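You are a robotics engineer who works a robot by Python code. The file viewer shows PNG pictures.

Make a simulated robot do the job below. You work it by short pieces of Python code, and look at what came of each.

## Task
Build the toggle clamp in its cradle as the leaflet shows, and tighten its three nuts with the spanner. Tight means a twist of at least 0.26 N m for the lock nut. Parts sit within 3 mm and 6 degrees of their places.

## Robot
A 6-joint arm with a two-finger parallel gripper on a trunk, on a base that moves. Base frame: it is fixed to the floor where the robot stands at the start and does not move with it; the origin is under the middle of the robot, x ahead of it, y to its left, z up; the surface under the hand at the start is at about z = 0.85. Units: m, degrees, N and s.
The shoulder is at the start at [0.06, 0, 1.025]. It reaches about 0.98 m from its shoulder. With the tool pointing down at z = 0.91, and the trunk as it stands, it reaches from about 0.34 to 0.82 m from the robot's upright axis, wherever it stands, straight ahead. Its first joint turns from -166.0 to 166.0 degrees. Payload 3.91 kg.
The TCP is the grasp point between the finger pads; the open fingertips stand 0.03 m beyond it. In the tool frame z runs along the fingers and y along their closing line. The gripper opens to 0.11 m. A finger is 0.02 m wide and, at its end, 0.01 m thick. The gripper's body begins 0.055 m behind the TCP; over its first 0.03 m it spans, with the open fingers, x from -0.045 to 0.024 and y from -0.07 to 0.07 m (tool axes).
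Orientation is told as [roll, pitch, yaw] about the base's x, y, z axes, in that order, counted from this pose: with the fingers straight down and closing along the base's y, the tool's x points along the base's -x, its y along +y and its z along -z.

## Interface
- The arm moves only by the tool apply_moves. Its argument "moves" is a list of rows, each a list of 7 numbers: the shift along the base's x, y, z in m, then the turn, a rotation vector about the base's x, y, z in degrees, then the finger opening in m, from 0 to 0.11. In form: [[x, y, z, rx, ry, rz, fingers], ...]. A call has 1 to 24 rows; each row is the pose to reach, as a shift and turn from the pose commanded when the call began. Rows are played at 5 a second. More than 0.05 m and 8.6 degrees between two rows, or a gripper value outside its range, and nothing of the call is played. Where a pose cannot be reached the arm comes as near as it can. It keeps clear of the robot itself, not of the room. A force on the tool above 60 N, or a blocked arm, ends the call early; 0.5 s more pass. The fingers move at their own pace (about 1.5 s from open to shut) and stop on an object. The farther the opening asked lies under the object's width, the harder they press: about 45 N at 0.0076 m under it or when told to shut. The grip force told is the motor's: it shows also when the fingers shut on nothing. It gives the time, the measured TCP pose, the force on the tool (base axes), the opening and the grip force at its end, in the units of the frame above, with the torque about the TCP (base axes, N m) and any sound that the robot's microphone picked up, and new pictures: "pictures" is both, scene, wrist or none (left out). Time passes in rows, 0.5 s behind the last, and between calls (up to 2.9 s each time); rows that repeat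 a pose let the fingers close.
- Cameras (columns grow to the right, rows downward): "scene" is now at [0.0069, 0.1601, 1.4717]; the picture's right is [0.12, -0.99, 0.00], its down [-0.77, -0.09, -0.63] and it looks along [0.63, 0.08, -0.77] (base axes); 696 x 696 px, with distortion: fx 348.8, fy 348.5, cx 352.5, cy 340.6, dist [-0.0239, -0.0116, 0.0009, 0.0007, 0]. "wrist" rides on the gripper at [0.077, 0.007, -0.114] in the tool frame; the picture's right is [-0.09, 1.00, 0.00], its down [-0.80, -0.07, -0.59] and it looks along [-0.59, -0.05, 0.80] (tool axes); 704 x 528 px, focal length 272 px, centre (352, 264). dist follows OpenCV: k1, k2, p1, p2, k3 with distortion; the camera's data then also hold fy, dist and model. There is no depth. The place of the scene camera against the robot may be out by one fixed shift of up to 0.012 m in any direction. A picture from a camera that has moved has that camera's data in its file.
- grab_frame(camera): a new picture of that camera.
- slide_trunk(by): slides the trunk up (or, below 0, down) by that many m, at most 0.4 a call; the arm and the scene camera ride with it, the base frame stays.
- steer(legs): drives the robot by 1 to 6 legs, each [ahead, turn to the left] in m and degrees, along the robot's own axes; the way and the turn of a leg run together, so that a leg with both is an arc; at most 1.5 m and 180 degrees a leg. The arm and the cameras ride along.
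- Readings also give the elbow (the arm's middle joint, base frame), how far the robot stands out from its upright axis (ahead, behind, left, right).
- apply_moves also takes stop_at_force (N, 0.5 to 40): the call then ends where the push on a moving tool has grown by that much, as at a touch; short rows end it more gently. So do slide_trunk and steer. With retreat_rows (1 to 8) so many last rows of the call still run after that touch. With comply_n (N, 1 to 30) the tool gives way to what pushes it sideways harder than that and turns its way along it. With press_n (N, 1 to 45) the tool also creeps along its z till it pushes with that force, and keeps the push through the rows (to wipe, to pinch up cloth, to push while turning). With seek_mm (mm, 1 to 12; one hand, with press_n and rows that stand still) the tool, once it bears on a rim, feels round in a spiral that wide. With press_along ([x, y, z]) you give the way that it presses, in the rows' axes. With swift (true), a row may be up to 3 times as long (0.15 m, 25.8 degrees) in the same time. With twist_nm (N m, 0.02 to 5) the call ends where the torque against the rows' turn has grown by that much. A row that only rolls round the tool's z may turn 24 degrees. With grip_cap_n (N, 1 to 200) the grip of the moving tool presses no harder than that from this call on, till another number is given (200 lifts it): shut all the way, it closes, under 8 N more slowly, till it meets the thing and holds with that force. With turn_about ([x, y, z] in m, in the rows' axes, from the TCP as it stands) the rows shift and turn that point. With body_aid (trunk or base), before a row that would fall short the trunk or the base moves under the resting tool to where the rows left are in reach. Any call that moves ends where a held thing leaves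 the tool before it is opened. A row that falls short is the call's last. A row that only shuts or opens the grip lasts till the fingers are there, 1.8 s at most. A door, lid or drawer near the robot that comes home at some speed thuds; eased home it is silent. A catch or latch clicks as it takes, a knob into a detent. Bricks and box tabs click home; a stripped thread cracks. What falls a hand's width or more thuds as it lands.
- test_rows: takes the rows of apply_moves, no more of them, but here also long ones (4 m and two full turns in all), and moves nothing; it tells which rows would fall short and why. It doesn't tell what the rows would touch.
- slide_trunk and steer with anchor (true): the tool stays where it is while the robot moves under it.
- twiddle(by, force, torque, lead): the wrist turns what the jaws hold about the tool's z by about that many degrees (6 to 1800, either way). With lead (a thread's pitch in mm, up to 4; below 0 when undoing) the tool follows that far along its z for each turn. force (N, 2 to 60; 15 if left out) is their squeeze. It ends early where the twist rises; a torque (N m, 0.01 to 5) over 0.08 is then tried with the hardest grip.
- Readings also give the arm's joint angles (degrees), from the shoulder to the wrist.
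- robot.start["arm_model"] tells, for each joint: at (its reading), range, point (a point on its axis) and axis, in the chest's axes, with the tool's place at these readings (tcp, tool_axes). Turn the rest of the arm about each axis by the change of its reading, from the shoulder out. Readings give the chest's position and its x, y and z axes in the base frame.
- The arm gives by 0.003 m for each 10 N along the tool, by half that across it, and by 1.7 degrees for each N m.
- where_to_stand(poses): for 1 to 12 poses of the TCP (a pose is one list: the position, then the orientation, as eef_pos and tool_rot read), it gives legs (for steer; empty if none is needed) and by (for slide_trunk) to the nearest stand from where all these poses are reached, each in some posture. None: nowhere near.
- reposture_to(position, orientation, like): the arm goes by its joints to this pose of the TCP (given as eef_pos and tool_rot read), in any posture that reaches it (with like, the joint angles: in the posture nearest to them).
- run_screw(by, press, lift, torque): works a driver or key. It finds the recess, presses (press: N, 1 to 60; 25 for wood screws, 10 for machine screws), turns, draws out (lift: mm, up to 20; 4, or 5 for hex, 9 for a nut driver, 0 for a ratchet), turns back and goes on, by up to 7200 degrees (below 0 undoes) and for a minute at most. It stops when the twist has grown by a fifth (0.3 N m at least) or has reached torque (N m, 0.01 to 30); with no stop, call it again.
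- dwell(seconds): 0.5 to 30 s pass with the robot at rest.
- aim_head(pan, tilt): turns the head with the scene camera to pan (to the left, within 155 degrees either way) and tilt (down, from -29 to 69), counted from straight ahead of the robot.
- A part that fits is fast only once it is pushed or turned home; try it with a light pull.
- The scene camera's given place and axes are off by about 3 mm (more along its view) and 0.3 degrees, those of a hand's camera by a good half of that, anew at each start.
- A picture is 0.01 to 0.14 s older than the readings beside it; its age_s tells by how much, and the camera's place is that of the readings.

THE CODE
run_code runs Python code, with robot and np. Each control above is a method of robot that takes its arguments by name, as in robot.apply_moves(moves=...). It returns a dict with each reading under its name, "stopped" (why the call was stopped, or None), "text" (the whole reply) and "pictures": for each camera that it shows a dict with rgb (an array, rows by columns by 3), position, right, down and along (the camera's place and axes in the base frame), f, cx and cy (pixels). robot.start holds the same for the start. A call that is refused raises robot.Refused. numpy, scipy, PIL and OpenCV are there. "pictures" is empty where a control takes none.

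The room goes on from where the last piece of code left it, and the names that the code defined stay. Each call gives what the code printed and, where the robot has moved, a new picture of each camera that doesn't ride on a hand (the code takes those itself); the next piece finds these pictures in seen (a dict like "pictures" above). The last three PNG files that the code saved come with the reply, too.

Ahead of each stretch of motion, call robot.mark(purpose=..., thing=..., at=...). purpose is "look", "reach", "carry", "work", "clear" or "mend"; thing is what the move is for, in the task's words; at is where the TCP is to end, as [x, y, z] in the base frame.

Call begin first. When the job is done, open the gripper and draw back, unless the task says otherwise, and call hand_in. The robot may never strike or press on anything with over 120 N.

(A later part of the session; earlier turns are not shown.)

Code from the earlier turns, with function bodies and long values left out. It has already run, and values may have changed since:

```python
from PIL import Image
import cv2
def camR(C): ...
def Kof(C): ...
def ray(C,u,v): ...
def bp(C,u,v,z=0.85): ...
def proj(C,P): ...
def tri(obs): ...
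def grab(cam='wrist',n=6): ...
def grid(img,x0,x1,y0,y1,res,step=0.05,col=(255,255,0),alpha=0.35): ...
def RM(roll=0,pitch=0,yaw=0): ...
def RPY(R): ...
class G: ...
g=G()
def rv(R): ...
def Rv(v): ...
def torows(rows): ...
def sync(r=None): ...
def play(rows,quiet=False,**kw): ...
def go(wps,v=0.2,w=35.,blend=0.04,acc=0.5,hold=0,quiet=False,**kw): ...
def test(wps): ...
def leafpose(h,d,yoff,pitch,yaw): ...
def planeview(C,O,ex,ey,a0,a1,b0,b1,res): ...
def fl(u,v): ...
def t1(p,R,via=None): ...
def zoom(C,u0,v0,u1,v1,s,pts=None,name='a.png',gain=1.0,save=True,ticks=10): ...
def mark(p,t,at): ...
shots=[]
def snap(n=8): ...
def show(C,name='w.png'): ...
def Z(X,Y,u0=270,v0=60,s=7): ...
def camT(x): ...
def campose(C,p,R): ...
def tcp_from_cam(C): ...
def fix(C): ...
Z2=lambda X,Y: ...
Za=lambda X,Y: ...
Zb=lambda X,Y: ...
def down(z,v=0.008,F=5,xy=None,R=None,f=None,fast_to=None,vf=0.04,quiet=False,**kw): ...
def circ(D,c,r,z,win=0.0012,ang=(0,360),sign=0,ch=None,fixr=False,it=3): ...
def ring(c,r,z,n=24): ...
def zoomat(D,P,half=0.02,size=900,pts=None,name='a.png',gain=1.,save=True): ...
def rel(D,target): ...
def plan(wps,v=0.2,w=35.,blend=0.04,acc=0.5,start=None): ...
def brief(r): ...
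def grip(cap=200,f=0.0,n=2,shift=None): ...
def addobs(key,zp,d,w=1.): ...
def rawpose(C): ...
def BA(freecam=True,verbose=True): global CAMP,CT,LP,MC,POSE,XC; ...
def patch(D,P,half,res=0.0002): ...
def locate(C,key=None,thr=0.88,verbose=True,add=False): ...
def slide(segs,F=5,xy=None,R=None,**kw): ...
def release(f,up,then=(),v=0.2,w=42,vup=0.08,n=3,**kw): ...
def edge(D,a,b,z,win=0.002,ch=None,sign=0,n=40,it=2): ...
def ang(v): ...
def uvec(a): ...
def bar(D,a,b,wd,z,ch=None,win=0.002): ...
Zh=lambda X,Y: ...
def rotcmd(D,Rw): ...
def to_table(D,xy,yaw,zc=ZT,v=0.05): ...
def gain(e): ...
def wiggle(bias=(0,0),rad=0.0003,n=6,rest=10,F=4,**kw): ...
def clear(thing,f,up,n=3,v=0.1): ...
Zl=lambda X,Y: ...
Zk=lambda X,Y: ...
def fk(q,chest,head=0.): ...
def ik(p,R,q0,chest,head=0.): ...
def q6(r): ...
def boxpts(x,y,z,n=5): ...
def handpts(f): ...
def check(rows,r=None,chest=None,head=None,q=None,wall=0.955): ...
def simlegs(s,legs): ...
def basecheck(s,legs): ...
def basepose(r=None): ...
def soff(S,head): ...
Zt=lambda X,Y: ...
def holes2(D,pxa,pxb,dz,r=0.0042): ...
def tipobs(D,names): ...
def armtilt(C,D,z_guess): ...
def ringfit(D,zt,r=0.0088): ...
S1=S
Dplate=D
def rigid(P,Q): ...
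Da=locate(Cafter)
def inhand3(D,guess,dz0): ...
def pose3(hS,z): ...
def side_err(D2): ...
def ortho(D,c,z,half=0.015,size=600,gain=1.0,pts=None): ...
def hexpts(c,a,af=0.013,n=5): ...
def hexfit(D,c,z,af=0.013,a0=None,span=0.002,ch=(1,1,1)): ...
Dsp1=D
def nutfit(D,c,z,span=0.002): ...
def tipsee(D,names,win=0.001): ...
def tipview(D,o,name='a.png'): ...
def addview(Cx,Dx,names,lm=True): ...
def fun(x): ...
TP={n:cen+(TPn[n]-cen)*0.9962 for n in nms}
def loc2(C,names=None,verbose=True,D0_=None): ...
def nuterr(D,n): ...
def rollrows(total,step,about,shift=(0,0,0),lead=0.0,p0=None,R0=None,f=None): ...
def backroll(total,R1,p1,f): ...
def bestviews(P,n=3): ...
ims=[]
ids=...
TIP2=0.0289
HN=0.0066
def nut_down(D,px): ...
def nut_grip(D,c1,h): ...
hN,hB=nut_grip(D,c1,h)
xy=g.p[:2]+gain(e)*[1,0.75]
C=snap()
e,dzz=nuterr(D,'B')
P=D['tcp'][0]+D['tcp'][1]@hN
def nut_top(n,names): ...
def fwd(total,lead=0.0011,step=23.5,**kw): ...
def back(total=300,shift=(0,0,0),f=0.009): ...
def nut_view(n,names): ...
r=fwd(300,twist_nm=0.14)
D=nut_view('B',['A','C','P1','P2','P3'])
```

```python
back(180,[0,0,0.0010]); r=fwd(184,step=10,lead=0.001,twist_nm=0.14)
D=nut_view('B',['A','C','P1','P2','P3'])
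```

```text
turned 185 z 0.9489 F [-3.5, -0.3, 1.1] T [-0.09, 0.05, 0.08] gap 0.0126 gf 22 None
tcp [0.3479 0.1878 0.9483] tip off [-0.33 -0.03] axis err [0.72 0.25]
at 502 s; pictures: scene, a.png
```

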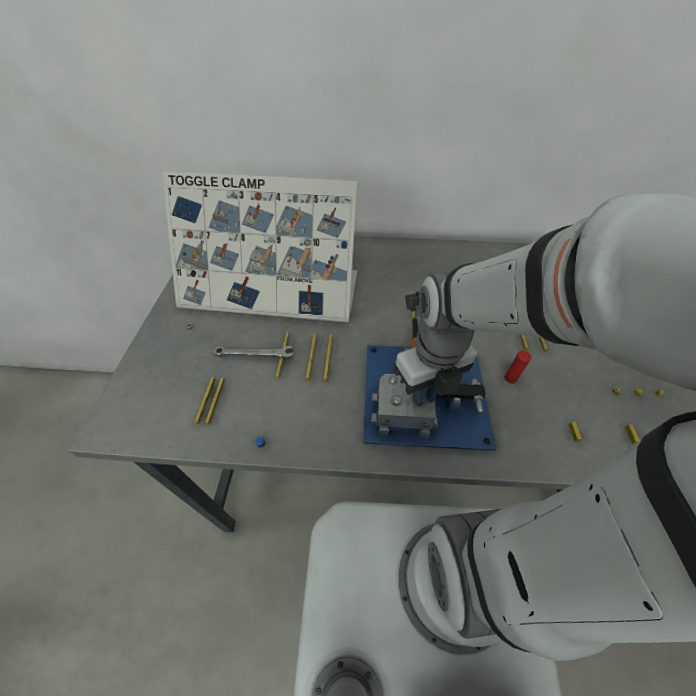

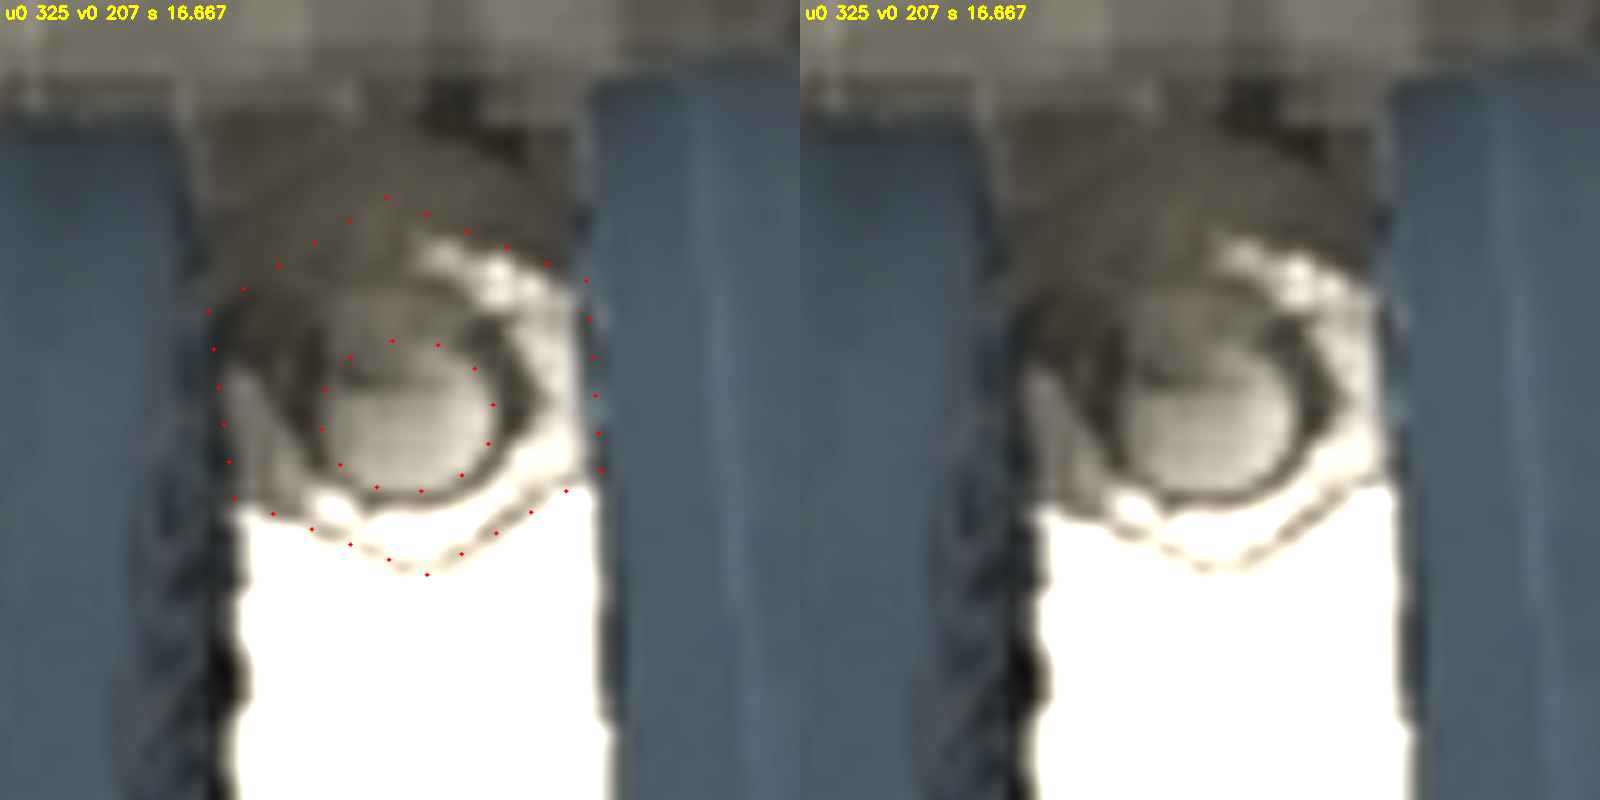

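```python
import matplotlib; matplotlib.use('Agg'); import matplotlib.pyplot as plt
ids=[i for i,c in enumerate(shots) if 'read' in c and c['read'][0][2]<0.953 and 0.335<c['read'][0][0]<0.352 and c['gap']<0.03 and i>85]
ims=[]
for i in ids:
    Cx=shots[i]; Dx=campose(Cx,np.array([0,0,0.]),RM(0,0,0))
    ims.append(cv2.putText(ortho(Dx,[0,0],-0.0228,0.011,440,gain=1.0),str(i),(5,20),0,0.7,(255,0,0),2))
print(ids)
ims+=[np.zeros_like(ims[0])]*(-len(ims)%4)
Image.fromarray(np.vstack([np.hstack(ims[k:k+4]) for k in range(0,len(ims),4)])).save('a.png')
```

```text
Traceback (most recent call last):
  File "code157", line 2, in <module>
    import matplotlib; matplotlib.use('Agg'); import matplotlib.pyplot as plt
    ^^^^^^^^^^^^^^^^^
ModuleNotFoundError: No module named 'matplotlib'
at 502 s; pictures: none, as the robot has not moved
```

```python
ids=[i for i,c in enumerate(shots) if 'read' in c and c['read'][0][2]<0.953 and 0.335<c['read'][0][0]<0.352 and c['gap']<0.03 and i>85]
ims=[]
for i in ids:
    Cx=shots[i]; Dx=campose(Cx,np.array([0,0,0.]),RM(0,0,0))
    ims.append(cv2.putText(ortho(Dx,[0,0],-0.0228,0.011,440,gain=1.0),str(i),(5,20),0,0.7,(255,0,0),2))
print(ids)
ims+=[np.zeros_like(ims[0])]*(-len(ims)%4)
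Image.fromarray(np.vstack([np.hstack(ims[k:k+4]) for k in range(0,len(ims),4)])).save('a.png')
```

```text
[100, 101, 102, 103, 109, 110, 111, 112, 113, 114]
at 502 s; pictures: a.png
```

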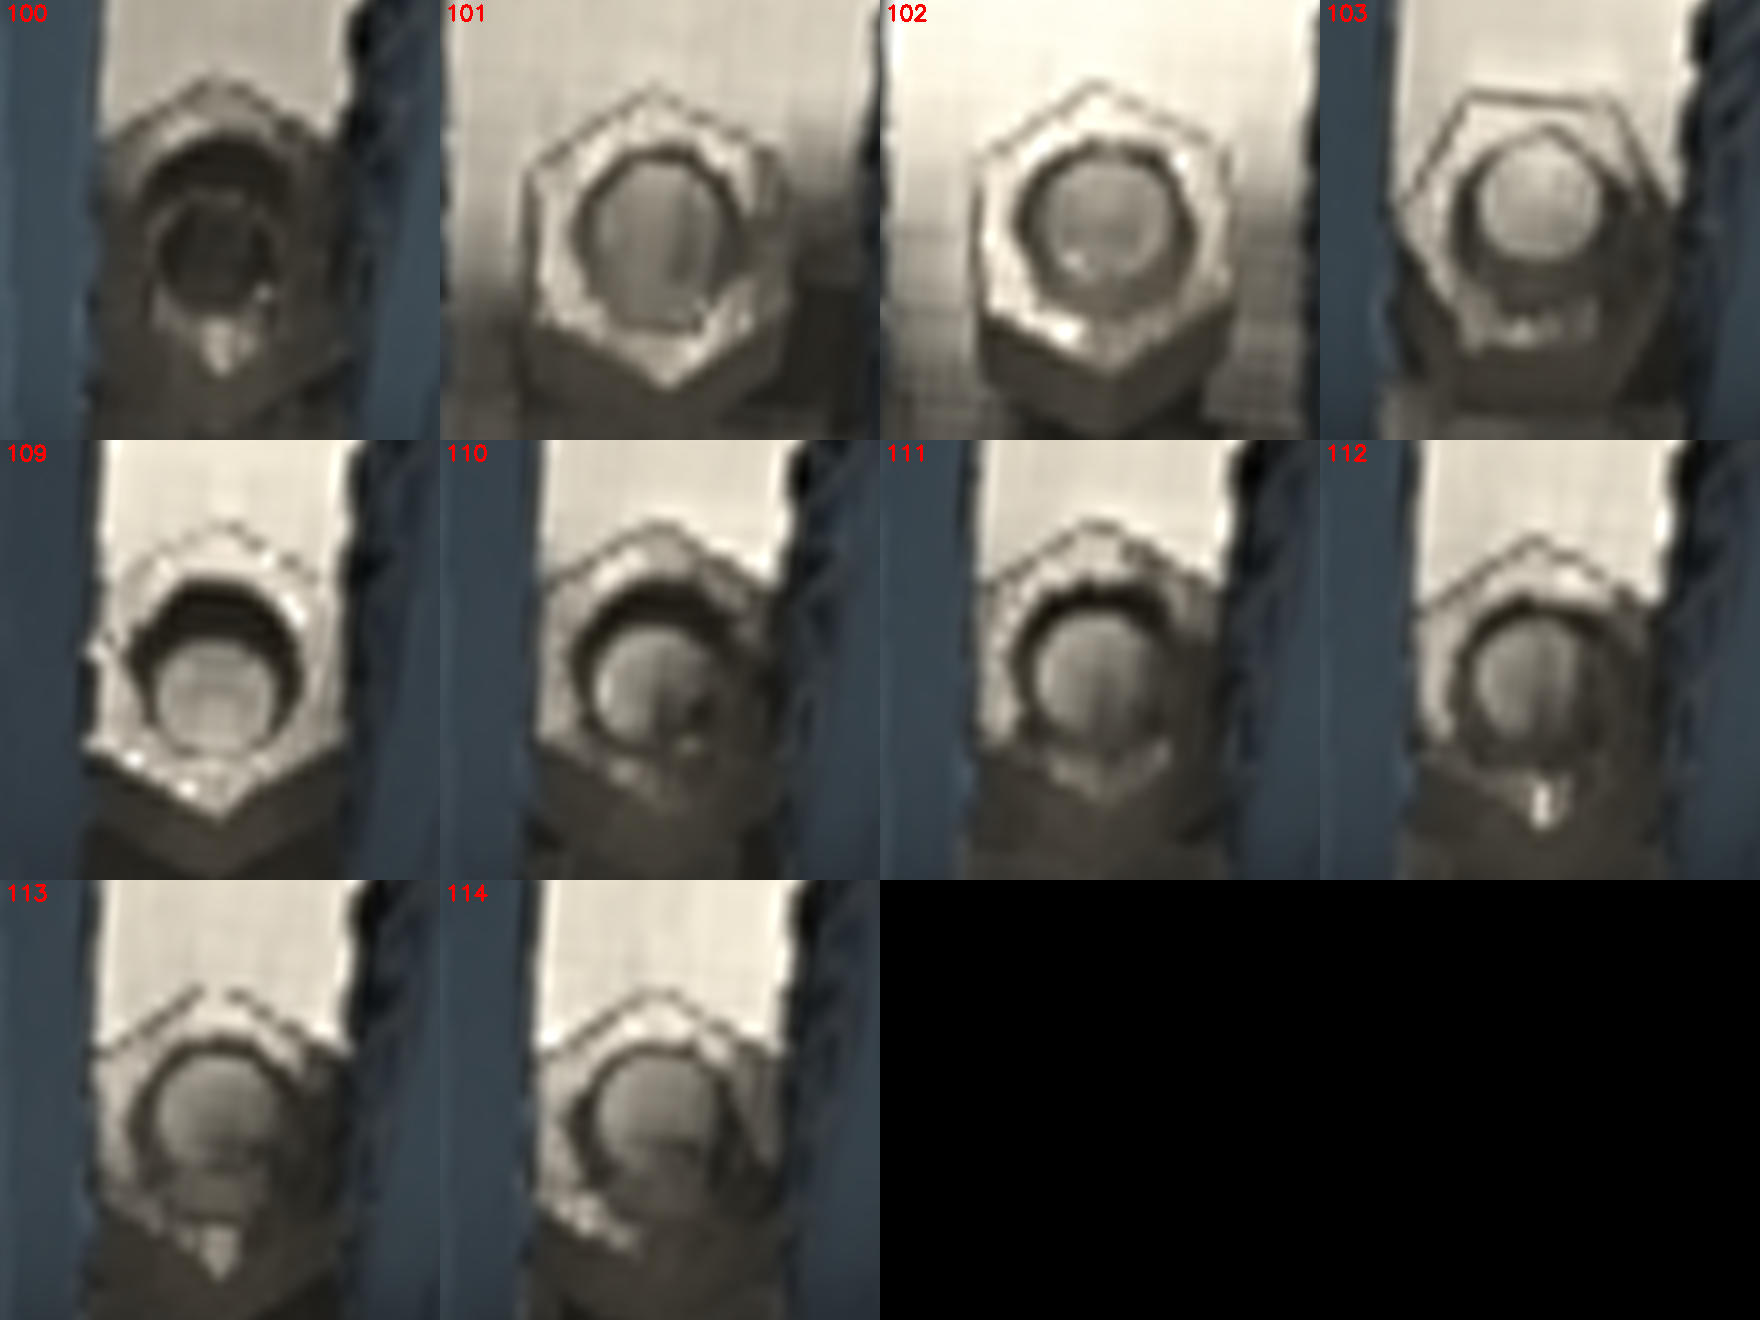

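```python
n3=bp(S1,189,326,0.857)[:2]+[-0.005,-0.0057]; print(n3)
p=g.p+[0,0,0.0003]
path=[([0.41,0.40,0.99],RM(0,0,-95),0.03),([n3[0]-0.04,n3[1]-0.03,0.965],RM(0,0,-28),None),([*n3,0.912],RM(0,0,-15),None)]
st=(p+[0,0,0.035],g.R,0.026)
rows=plan(path,v=[0.22,0.22,0.15],w=41,start=st); check(rows); print(len(rows))
for y in(-45,-15,15): check([(np.r_[n3,0.88],RM(0,0,y),0.03)],q=np.array([-50,50,60,0,70,60.]))
```

```text
[0.55239705 0.69480045]
{'-ikerr': (-0.0, 20), 'elbow': (51.427, 20), '-elbow': (-140.858, 0), 'upper': (0.349, 20), 'wall': (0.341, 20), 'fore': (0.137, 20), 'wrist': (0.095, 20), 'fing': (0.056, 20), 'body': (0.063, 20), 'z body': (0.117, 20), 'cam': (0.176, 20), 'z cam': (0.162, 20)} q [-50.  55.  51.  -0.  73.  65.]
21
{'-ikerr': (-0.0, 0), 'elbow': (53.456, 0), '-elbow': (-53.456, 0), 'upper': (0.342, 0), 'wall': (0.321, 0), 'fore': (0.121, 0), 'wrist': (0.079, 0), 'fing': (0.034, 0), 'body': (0.027, 0), 'z body': (0.085, 0), 'cam': (0.135, 0), 'z cam': (0.13, 0)} q [-50.  57.  53.   0.  70.  95.]
{'-ikerr': (-0.0, 0), 'elbow': (53.456, 0), '-elbow': (-53.456, 0), 'upper': (0.342, 0), 'wall': (0.341, 0), 'fore': (0.121, 0), 'wrist': (0.079, 0), 'fing': (0.046, 0), 'body': (0.047, 0), 'z body': (0.085, 0), 'cam': (0.16, 0), 'z cam': (0.13, 0)} q [-50.  57.  53.   0.  70.  65.]
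{'-ikerr': (-0.0, 0), 'elbow': (53.456, 0), '-elbow': (-53.456, 0), 'upper': (0.342, 0), 'wall': (0.341, 0), 'fore': (0.121, 0), 'wrist': (0.079, 0), 'fing': (0.042, 0), 'body': (0.04, 0), 'z body': (0.085, 0), 'cam': (0.158, 0), 'z cam': (0.13, 0)} q [-50.  57.  53.  -0.  70.  35.]
at 502 s; pictures: none, as the robot has not moved
```

```python
mark('clear','nut',p+[0,0,0.035])
r=play([(p,g.R,0.026)]*1+plan([(p+[0,0,0.035],None,None)],v=0.1,start=(p,g.R,0.026),acc=0.3),quiet=True)
Cn2=snap(); show(Cn2,'w0.png')
mark('reach','nut',[*n3,0.912])
r=go(path,v=[0.22,0.22,0.15],w=41,hold=1); print(r['joint angles'])
sync(); C=snap(); D=fix(C); show(C)
```

```text
t 508.7 pos [0.5534, 0.6928, 0.911] rot [-0.1, 0.3, -14.5] F [-0.2, -0.6, -0.1] T [-0.02, 0.02, -0.02] gap 0.0302 gf 0.0 stop 
[-50.2, 55.2, 0.0, 51.8, 0.2, 73.2, 64.1]
at 509 s; pictures: scene, w0.png, w.png
```

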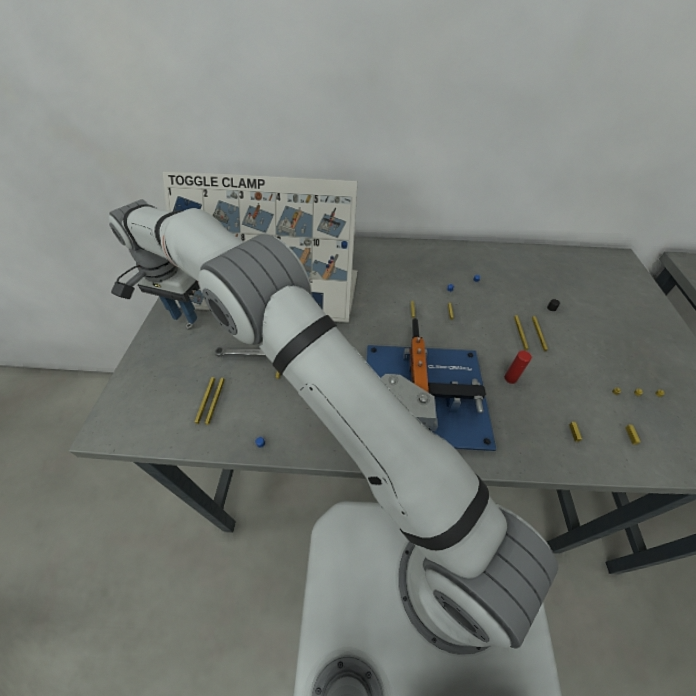

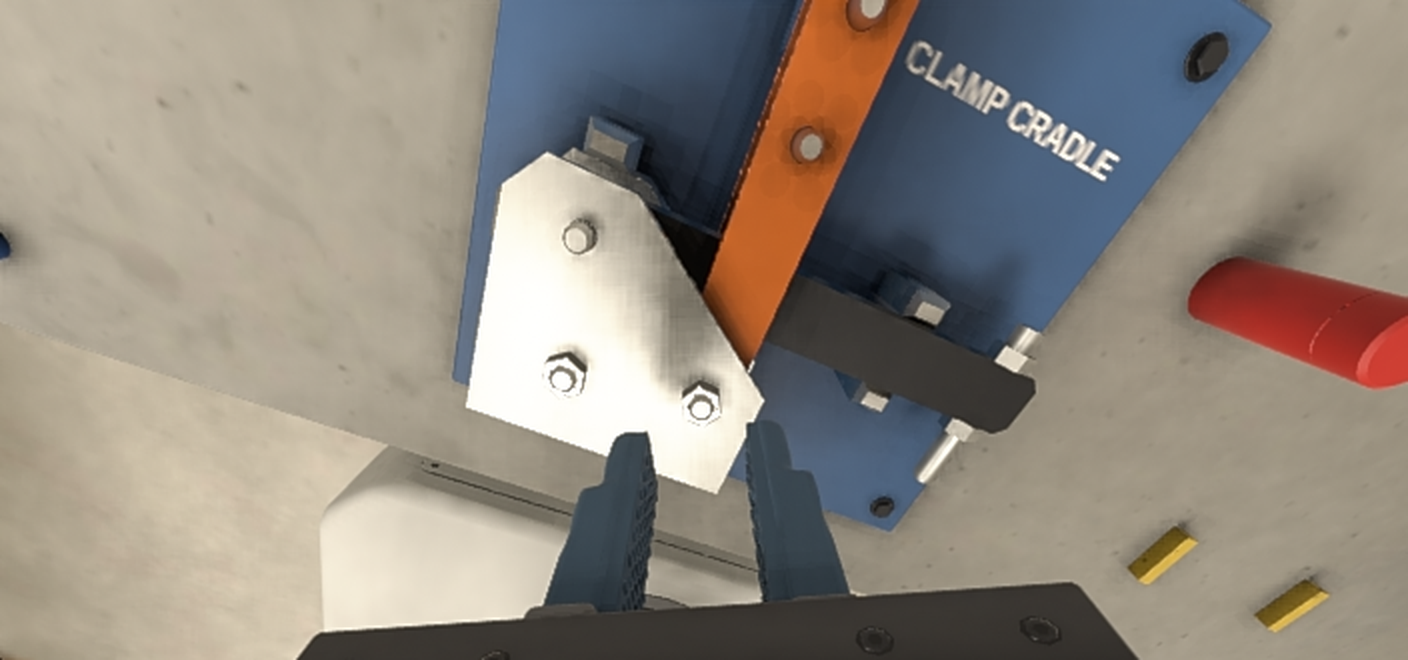

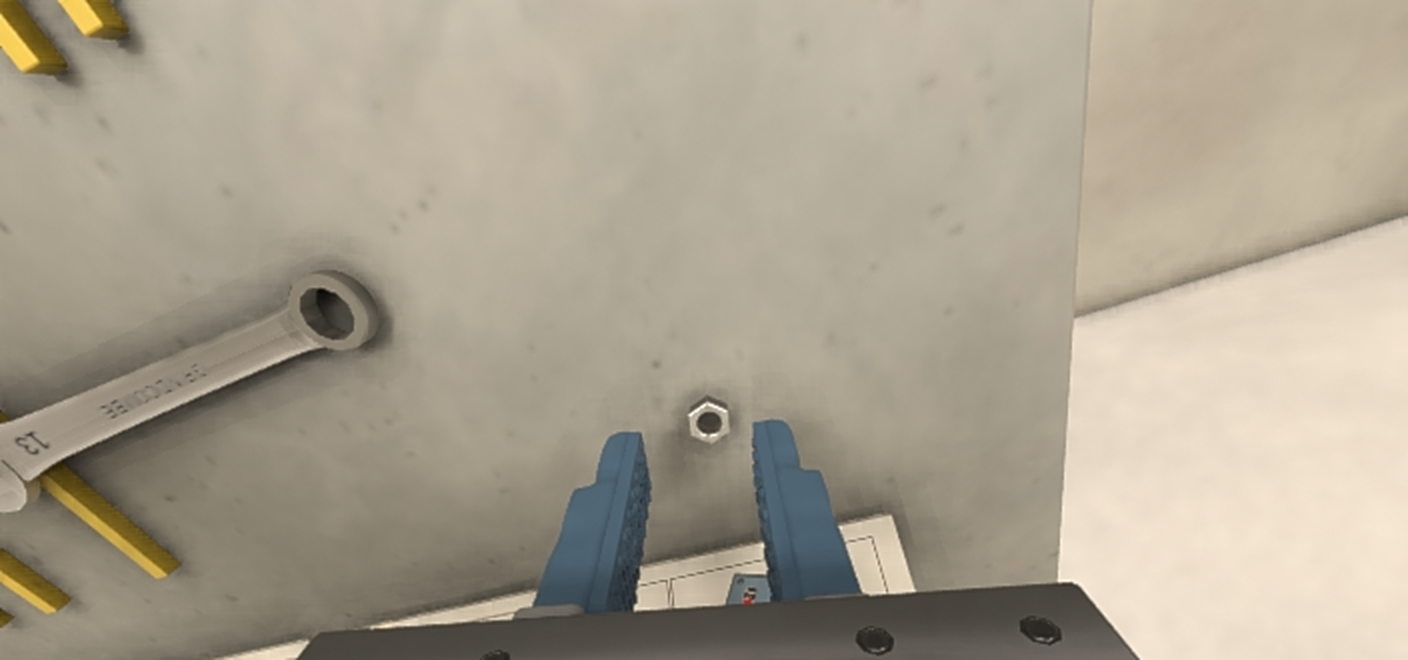

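```python
Dsp2=D
D,c1,h=nut_down(D,(354.5,211))
```

```text
[0.55581771 0.69550081] 0.004164497803426574 [0.5555949  0.69547748] 16.613315186920182
yaw -13.386684813079828
t 512.0 pos [0.5535, 0.6967, 0.8793] rot [0.1, -0.2, -13.6] F [-0.1, 0.1, 1.5] T [-0.05, 0.02, -0.01] gap 0.0302 gf 0.0 stop stopped in row 7: the force on the tool changed by as much as was aske
in tool [-1.5187512   0.17737709 22.30386829] 0.004199118246052084 [-0.18159914  0.04947046] -0.24950842032821186
at 512 s; pictures: scene, a.png
```

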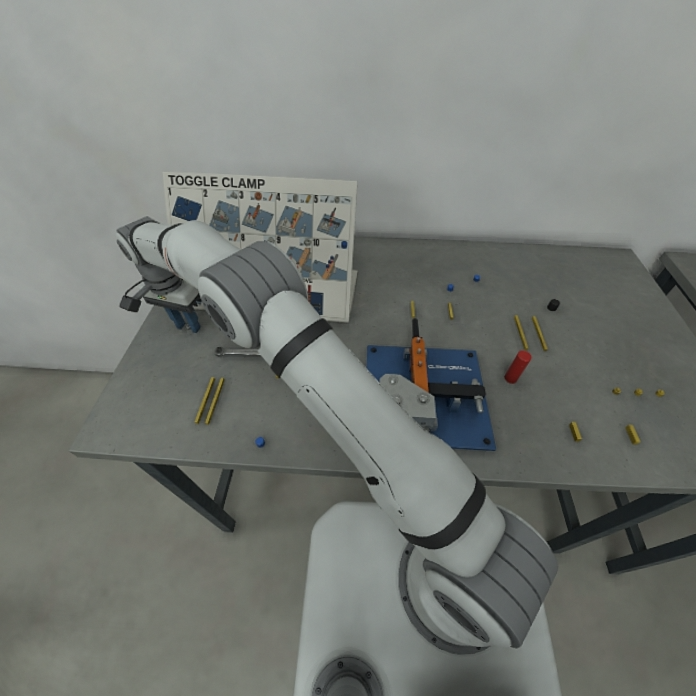

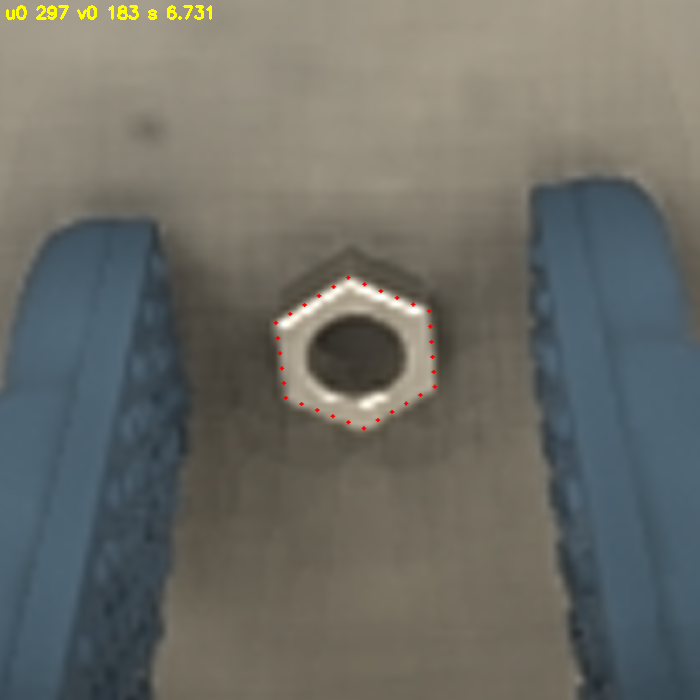

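```python
pT,RT=D['tcp']; zc0=pT[2]
r=grip(200,0.005,2,np.array([0,0,0.0009])+RT[:,0]*(-0.0009))
assert 0.010<r['finger_gap']<0.0142
C=snap(); D=fix(C); pT,RT=D['tcp']; dzN=TIP2-HN+pT[2]-zc0; zn=pT[2]-dzN
c1,r_,c2,aN=nutfit(D,c1,zn); hN=RT.T@(np.r_[c1,zn]-pT); hB=hN+[0,0,HN]; print('in tool',hN*1000,r_,((aN-90-RPY(RT)[2]+30)%60)-30)
Rt=RM(0,0,110); tg=TP['A']-Rt@hB+[0,0,0.006]
path=[(g.p+[-0.03,-0.02,0.07],RM(0,0,-8),None),([0.45,0.50,0.98],RM(0,0,40),None),([tg[0],tg[1]+0.025,0.98],Rt,None),(tg,None,None)]
rows=plan(path,v=[0.15,0.22,0.22,0.07],w=41); check(rows)
mark('carry','nut',[tg[0],tg[1],0.952])
r=play(rows+[rows[-1]]*2); print(r['joint angles'])
C=snap(); D=loc2(C,['B','C','P1','P2','P3']); e,dzz=nuterr(D,'A'); show(C)
```

```text
t 512.6 pos [0.5541, 0.6966, 0.8803] rot [0.0, -0.3, -13.1] F [-0.5, -0.7, 0.0] T [0.02, -0.02, -0.01] gap 0.0123 gf 34.3 stop 
in tool [-0.65758536  0.12978749 23.52187768] 0.004171542895800632 1.095634942663544
{'-ikerr': (-0.0, 21), 'elbow': (53.539, 0), '-elbow': (-136.979, 21), 'upper': (0.344, 0), 'wall': (0.343, 0), 'fore': (0.125, 0), 'wrist': (0.082, 0), 'fing': (0.049, 0), 'body': (0.052, 0), 'z body': (0.09, 0), 'cam': (0.164, 0), 'z cam': (0.135, 0)} q [-18.  -3. 137.  -0.  47. -93.]
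t 517.5 pos [0.3853, 0.2396, 0.9613] rot [0.0, 0.0, 110.4] F [0.2, 0.7, 0.6] T [0.0, -0.02, 0.0] gap 0.0125 gf 33.2 stop 
    mean force: [0.05, -0.09, -0.16]
[-17.6, -3.6, 0.0, 136.9, 0.0, 46.7, -93.4]
loc2 ['B', 'C', 'P1', 'P2', 'P3'] res px [0.42 0.28 0.06 0.05 0.02] shift [-0.52  0.02 -0.38] tcp [0.38498 0.23907 0.96155] [-2.0000e-02 -4.0000e-02  1.1039e+02]
err [-0.74 -0.1 ] bottom above tip 6.06
at 518 s; pictures: scene, w.png
```

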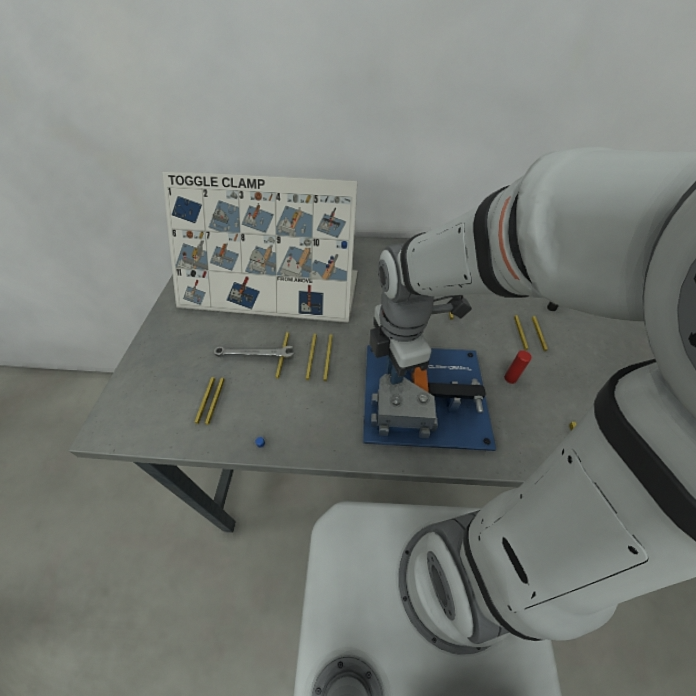

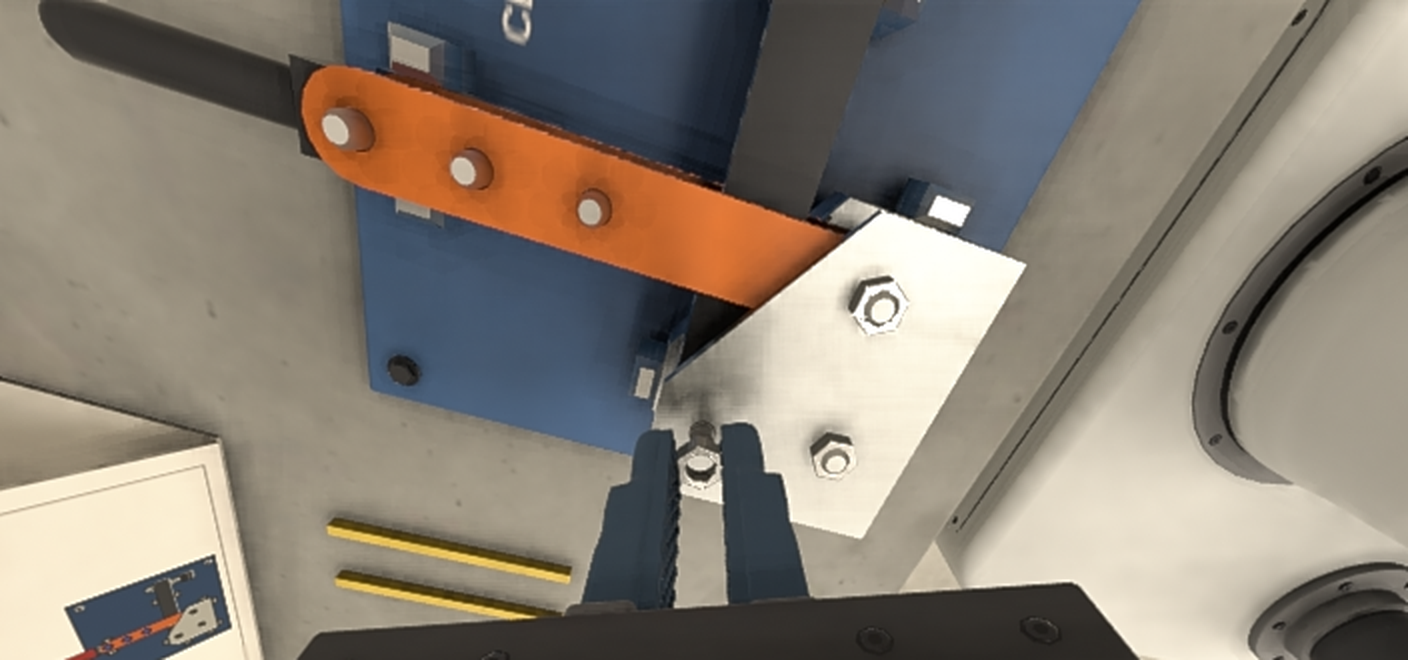

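```python
Dnuts=D
xy=g.p[:2]+gain(e)*[1,0.75]
r=play([(np.r_[xy,g.p[2]-0.002],g.R,g.f)],quiet=True)
r=slide([(g.p[2]-0.011,0.006)],F=4)
C=snap(); D=loc2(C,['B','C','P1','P2','P3']); e,dzz=nuterr(D,'A')
P=D['tcp'][0]+D['tcp'][1]@hN
zoomat(D,P,0.016,800,pts=np.r_[ring(P,0.0042,P[2]),ring(TP['A'],0.003,TP['A'][2])],gain=1.3)
```

```text
t 520.4 pos [0.3858, 0.237, 0.9517] rot [0.0, 0.0, 110.4] F [-0.1, -0.2, 0.8] T [-0.02, 0.04, 0.0] gap 0.0125 gf 33.8 stop stopped in row 9: the force on the tool changed by as much as was aske
loc2 ['B', 'C', 'P1', 'P2', 'P3'] res px [0.18 0.37 0.04 0.07 0.04] shift [-0.72  0.37 -0.18] tcp [0.38447 0.23872 0.95171] [4.0000e-02 0.0000e+00 1.1044e+02]
err [-0.2   0.28] bottom above tip -3.79
at 520 s; pictures: scene, a.png
```

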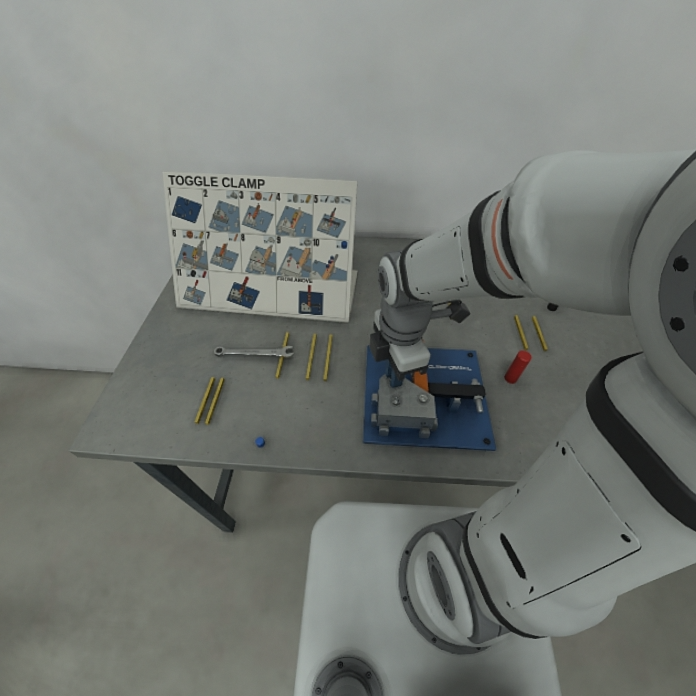

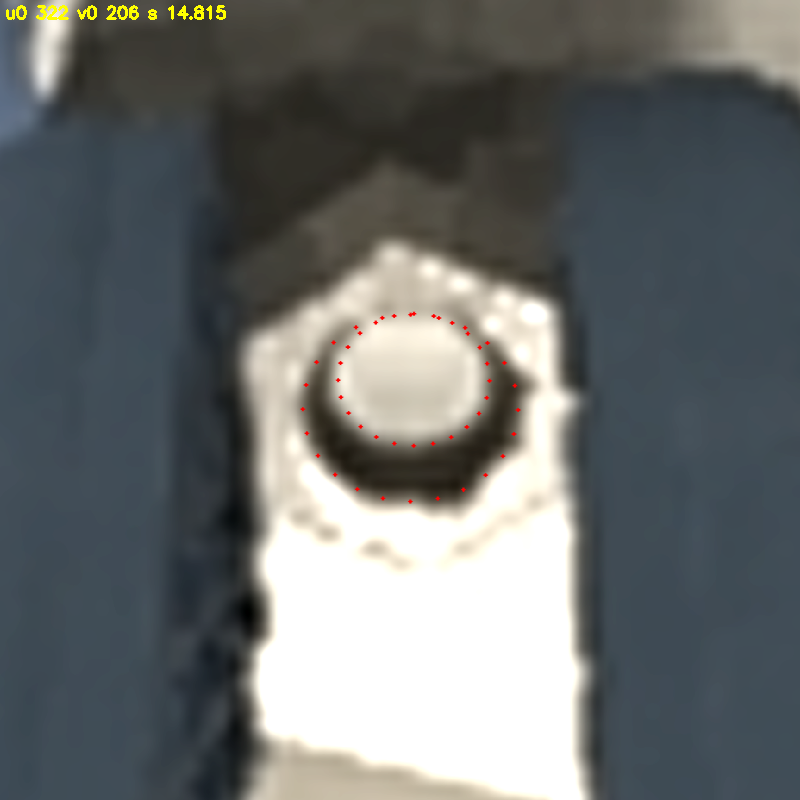

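```python
mark('work','nut',g.p-[0,0,0.004])
r=play(rollrows(255,23.3,hN,np.r_[gain(e)*0.5,0]),press_n=3,twist_nm=0.16); print(r['joint angles'])
tot=255
if not r['stopped']:
    for i in range(3):
        sh=np.array([0,0,0.0008])+g.R@np.r_[hN[:2],0]*0.7 if i==0 else np.zeros(3)
        back(300,sh); r=fwd(300,lead=0.0012,twist_nm=0.14)
        if r['stopped']: break
    if not r['stopped']:
        back(244); r=fwd(248,step=11,lead=0.0012,twist_nm=0.15)
D=nut_view('A',['B','C','P1','P2','P3'])
```

```text
t 523.9 pos [0.3853, 0.2397, 0.9508] rot [0.4, 0.1, -145.0] F [0.7, 0.2, 4.6] T [0.02, 0.02, 0.04] gap 0.0125 gf 33.4 stop 
[-18.0, -2.5, 0.0, 137.9, -0.4, 44.4, 162.6]
  turned 299 z 0.9492 F [-0.9, 0.1, 0.4] T [0.02, 0.02, 0.08] gap 0.0127 gf 18 None
  turned 300 z 0.9487 F [0.5, -1.0, 0.5] T [0.1, -0.01, 0.09] gap 0.0126 gf 22 None
  turned 300 z 0.9468 F [-0.5, -0.2, 0.0] T [-0.03, -0.02, -0.01] gap 0.0126 gf 22 None
t 558.7 pos [0.3842, 0.2399, 0.9468] rot [0.2, -0.2, -135.2] F [0.1, 0.4, 0.0] T [0.0, 0.0, -0.06] gap 0.0125 gf 22.4 stop stopped in row 23: the torque grew by the amount asked; the commanded 
  turned 234 z 0.9468 F [0.1, 0.4, 0.0] T [0.0, 0.0, -0.06] gap 0.0125 gf 22 stopped in row 23: the torque grew by the amount asked; the 
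tcp [0.3839 0.2397 0.9473] tip off [0.99 0.59] axis err [0.94 0.46]
at 559 s; pictures: scene, a.png
```

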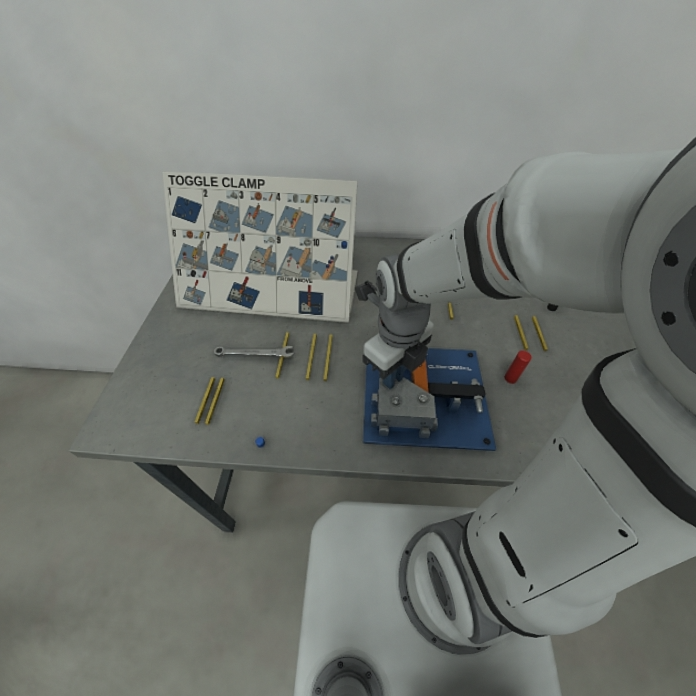

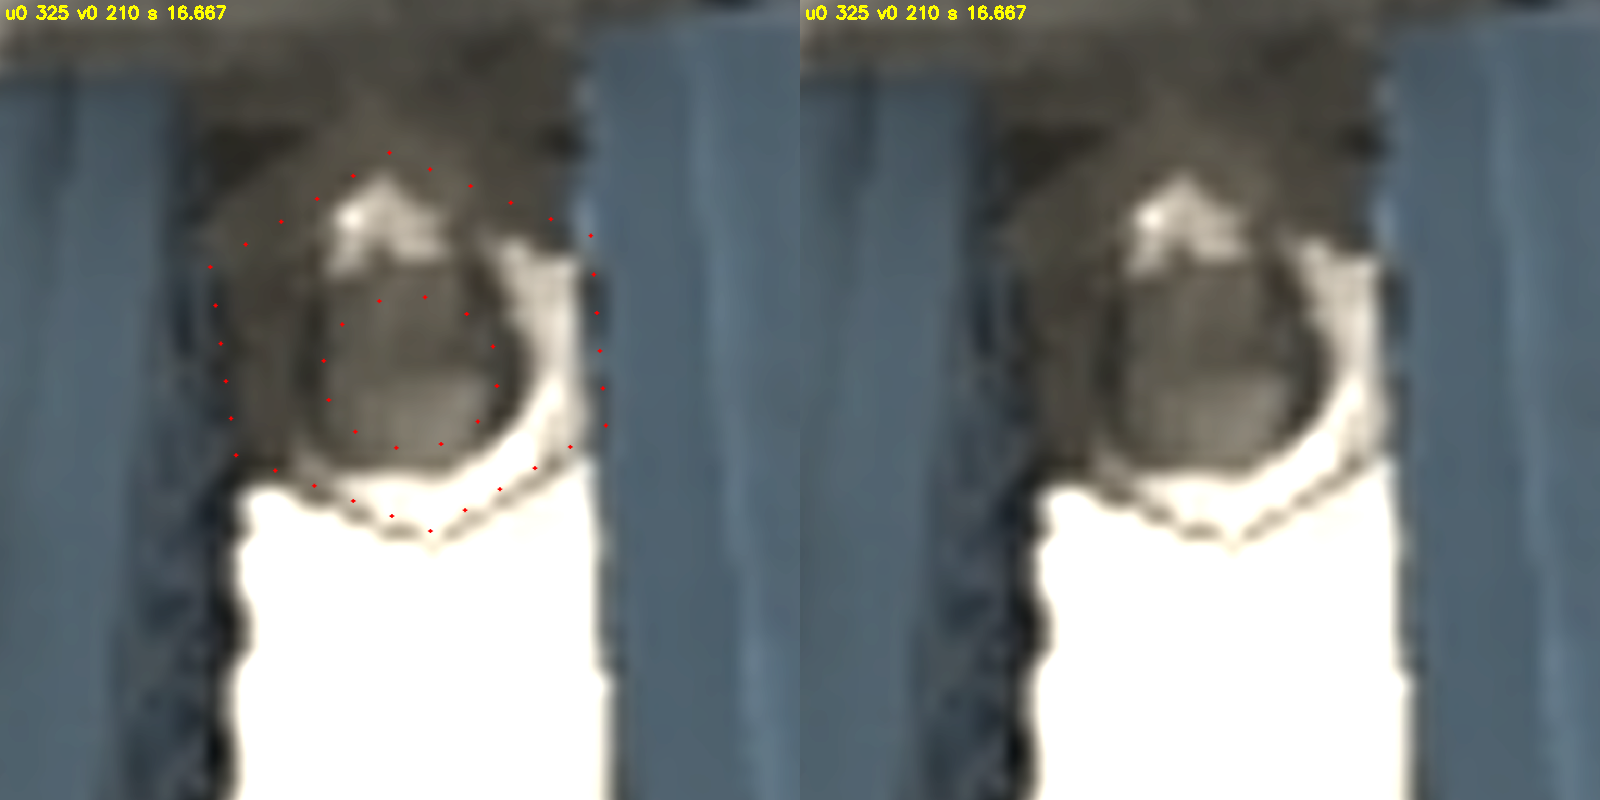

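```python
i1=zoom(Dsp1,30,130,150,330,5,save=False); i2=zoom(Dsp2,0,110,200,310,5,save=False)
Image.fromarray(np.hstack([i1,i2])).save('a.png')
i3=zoom(Dplate,530,210,630,330,8,save=False); i4=zoom(Da,590,190,704,310,8,save=False); Image.fromarray(np.hstack([i3,i4])).save('b.png')
print(bestviews([0.49,0.465,0.86],8),bestviews([0.485,0.61,0.86],8))
```

```text
[93, 95, 94, 10, 63, 11, 64, 65] [116, 118, 117, 76, 78, 77]
at 559 s; pictures: a.png, b.png
```

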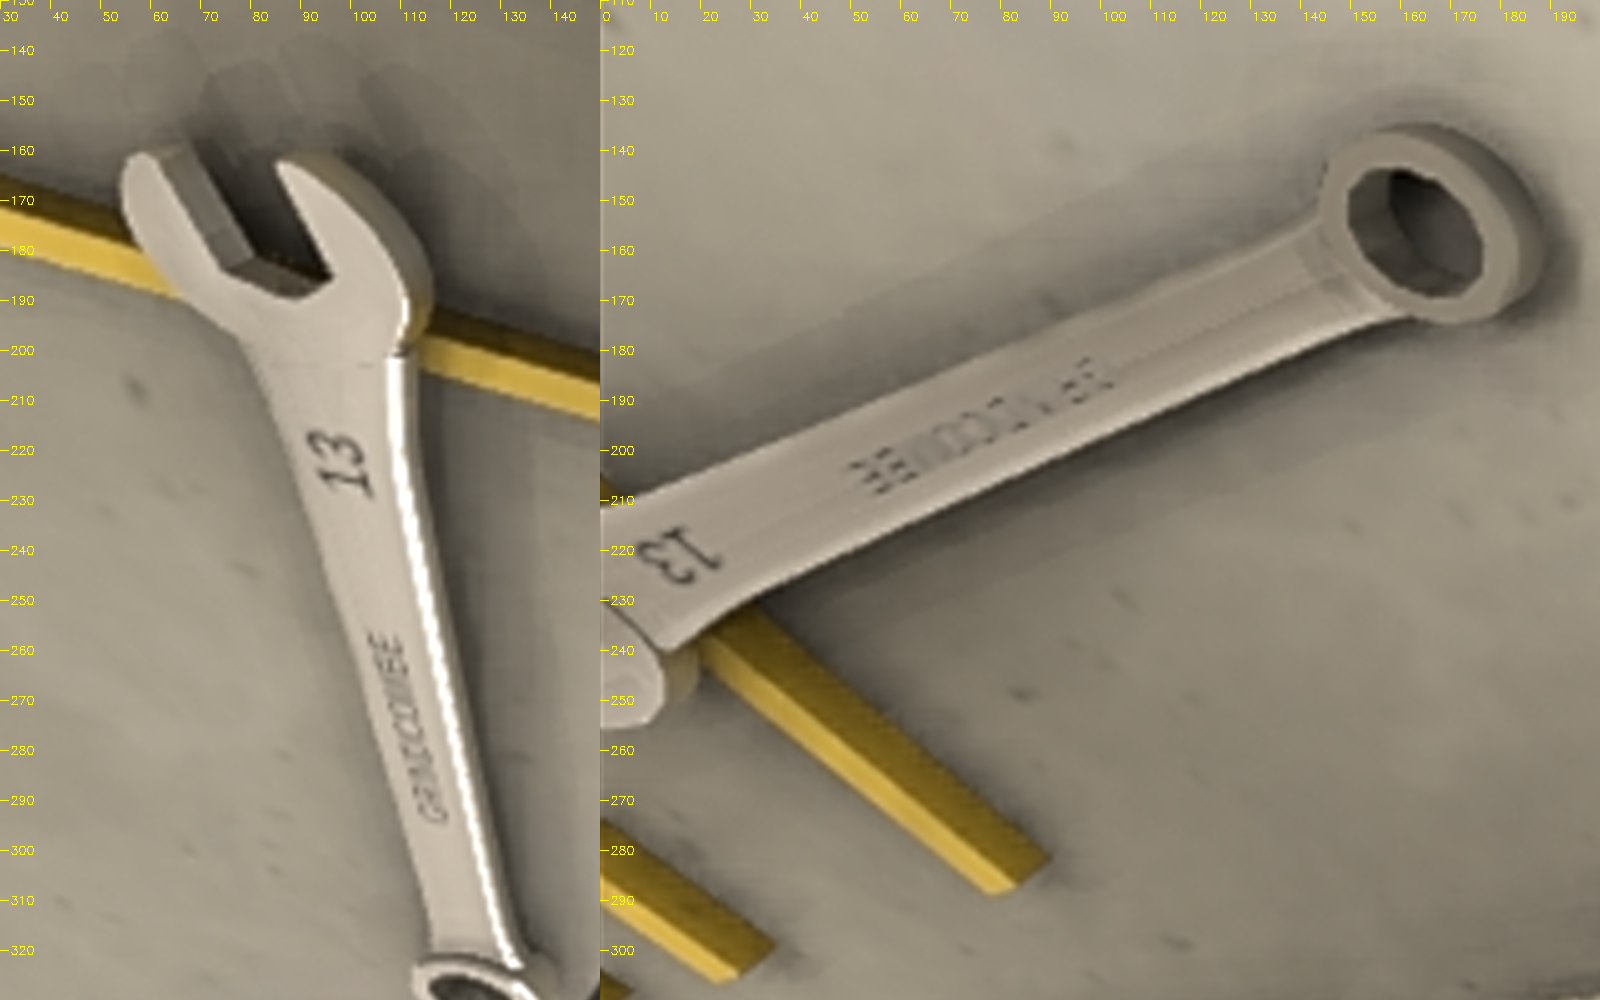

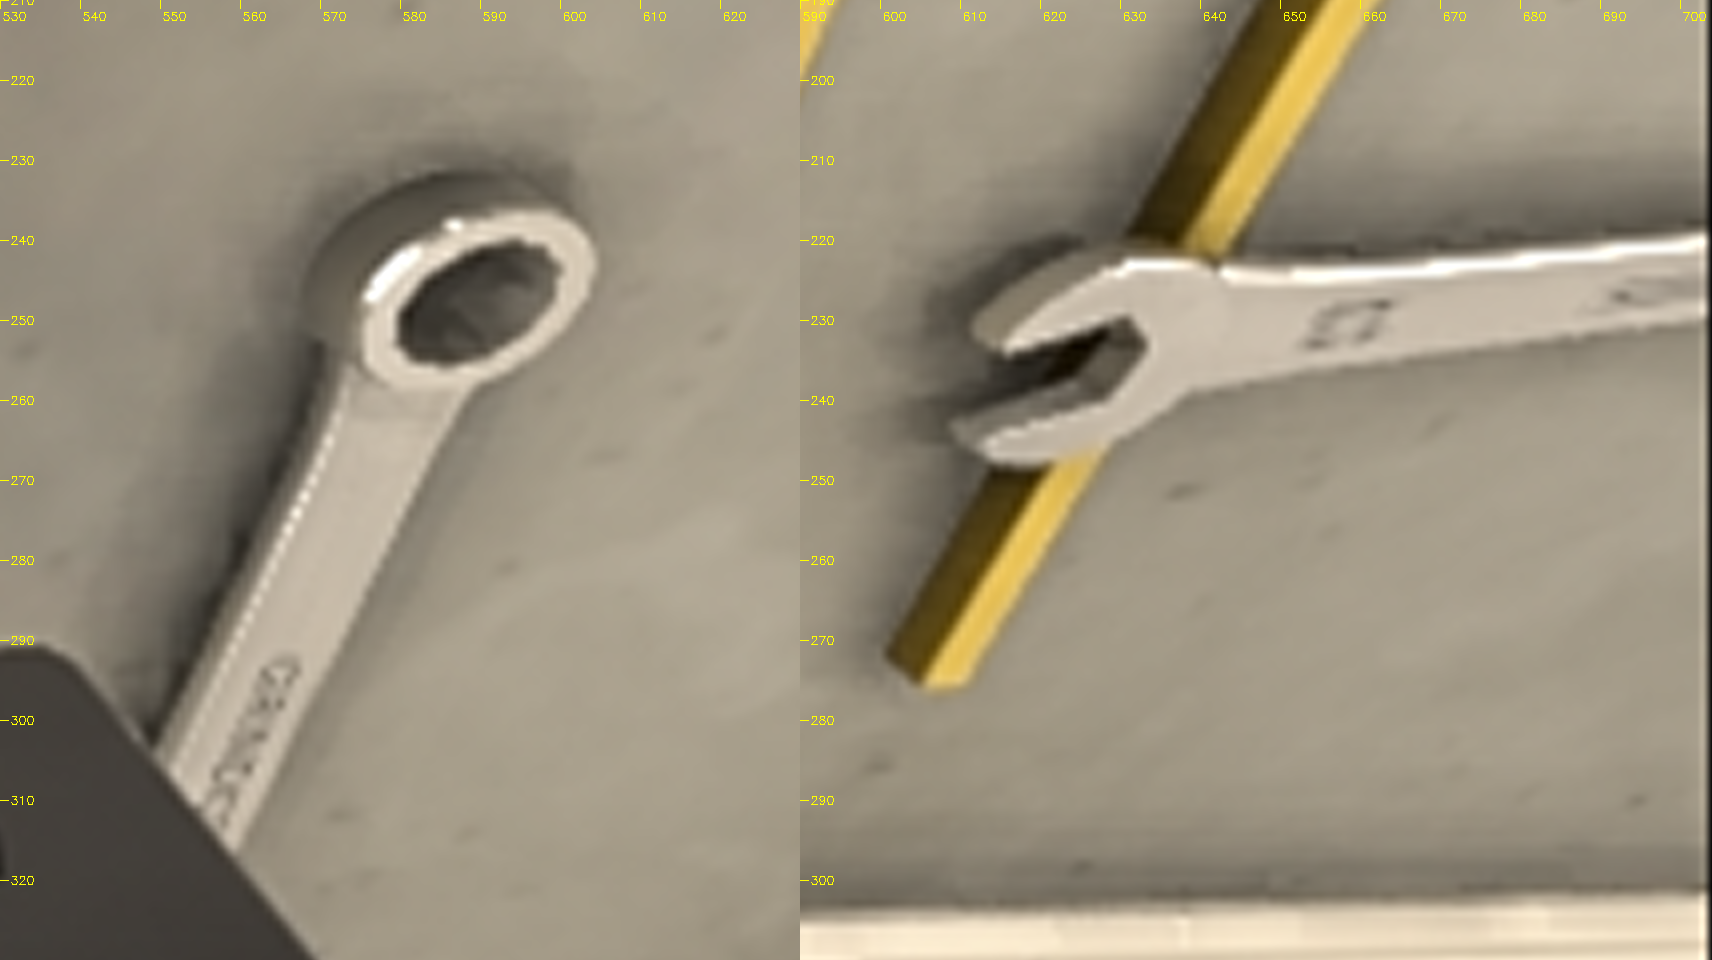

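```python
def T2(*o):
    r=tri(list(o)); return r
for nm,o in dict(jawR=[(Dsp1,85.5,162.5),(Da,615.5,234.5)],jawL=[(Dsp1,59.5,160.7),(Da,612.7,246)],thR=[(Dsp1,96.5,185.5),(Da,631,229.8)],thL=[(Dsp1,75,184),(Da,628.5,240.5)],
    t13=[(Dsp1,97.5,222.5),(Da,658.7,230.5),(Dsp2,16,221)],G=[(Dsp1,116.7,291.5),(Dsp2,99,185),(Dplate,564.7,295)],ring=[(Dsp2,163.5,156.5),(Dplate,589.8,248)],railend=[(Dsp2,80,287.5),(Da,608,275.5)]).items():
    print(nm,T2(*o))
```

```text
jawR (array([0.48034443, 0.43949319, 0.86786948]), [array([ 0.2, -0. ]), array([0. , 0.1])])
jawL (array([0.49487825, 0.44383799, 0.86693217]), [array([ 0., -0.]), array([0., 0.])])
thR (array([0.47699377, 0.45266543, 0.86751691]), [array([ 0.8, -0.1]), array([0.1, 0.4])])
thL (array([0.48941295, 0.45615706, 0.86735645]), [array([ 0.1, -0. ]), array([0., 0.])])
t13 (array([0.48400242, 0.48396377, 0.86387401]), [array([1. , 0.5]), array([-0.7,  1. ]), array([-0.5, -0.7])])
G (array([0.4847607 , 0.55336007, 0.86048862]), [array([-0.2,  0.2]), array([ 1.1, -0.1]), array([-0.3,  0.5])])
ring (array([0.4843673 , 0.60378286, 0.86106768]), [array([ 1. , -0.4]), array([0. , 0.8])])
railend (array([0.54305521, 0.46505425, 0.85939824]), [array([-0.1, -0.7]), array([-0.1,  0.5])])
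at 559 s; pictures: none, as the robot has not moved
```

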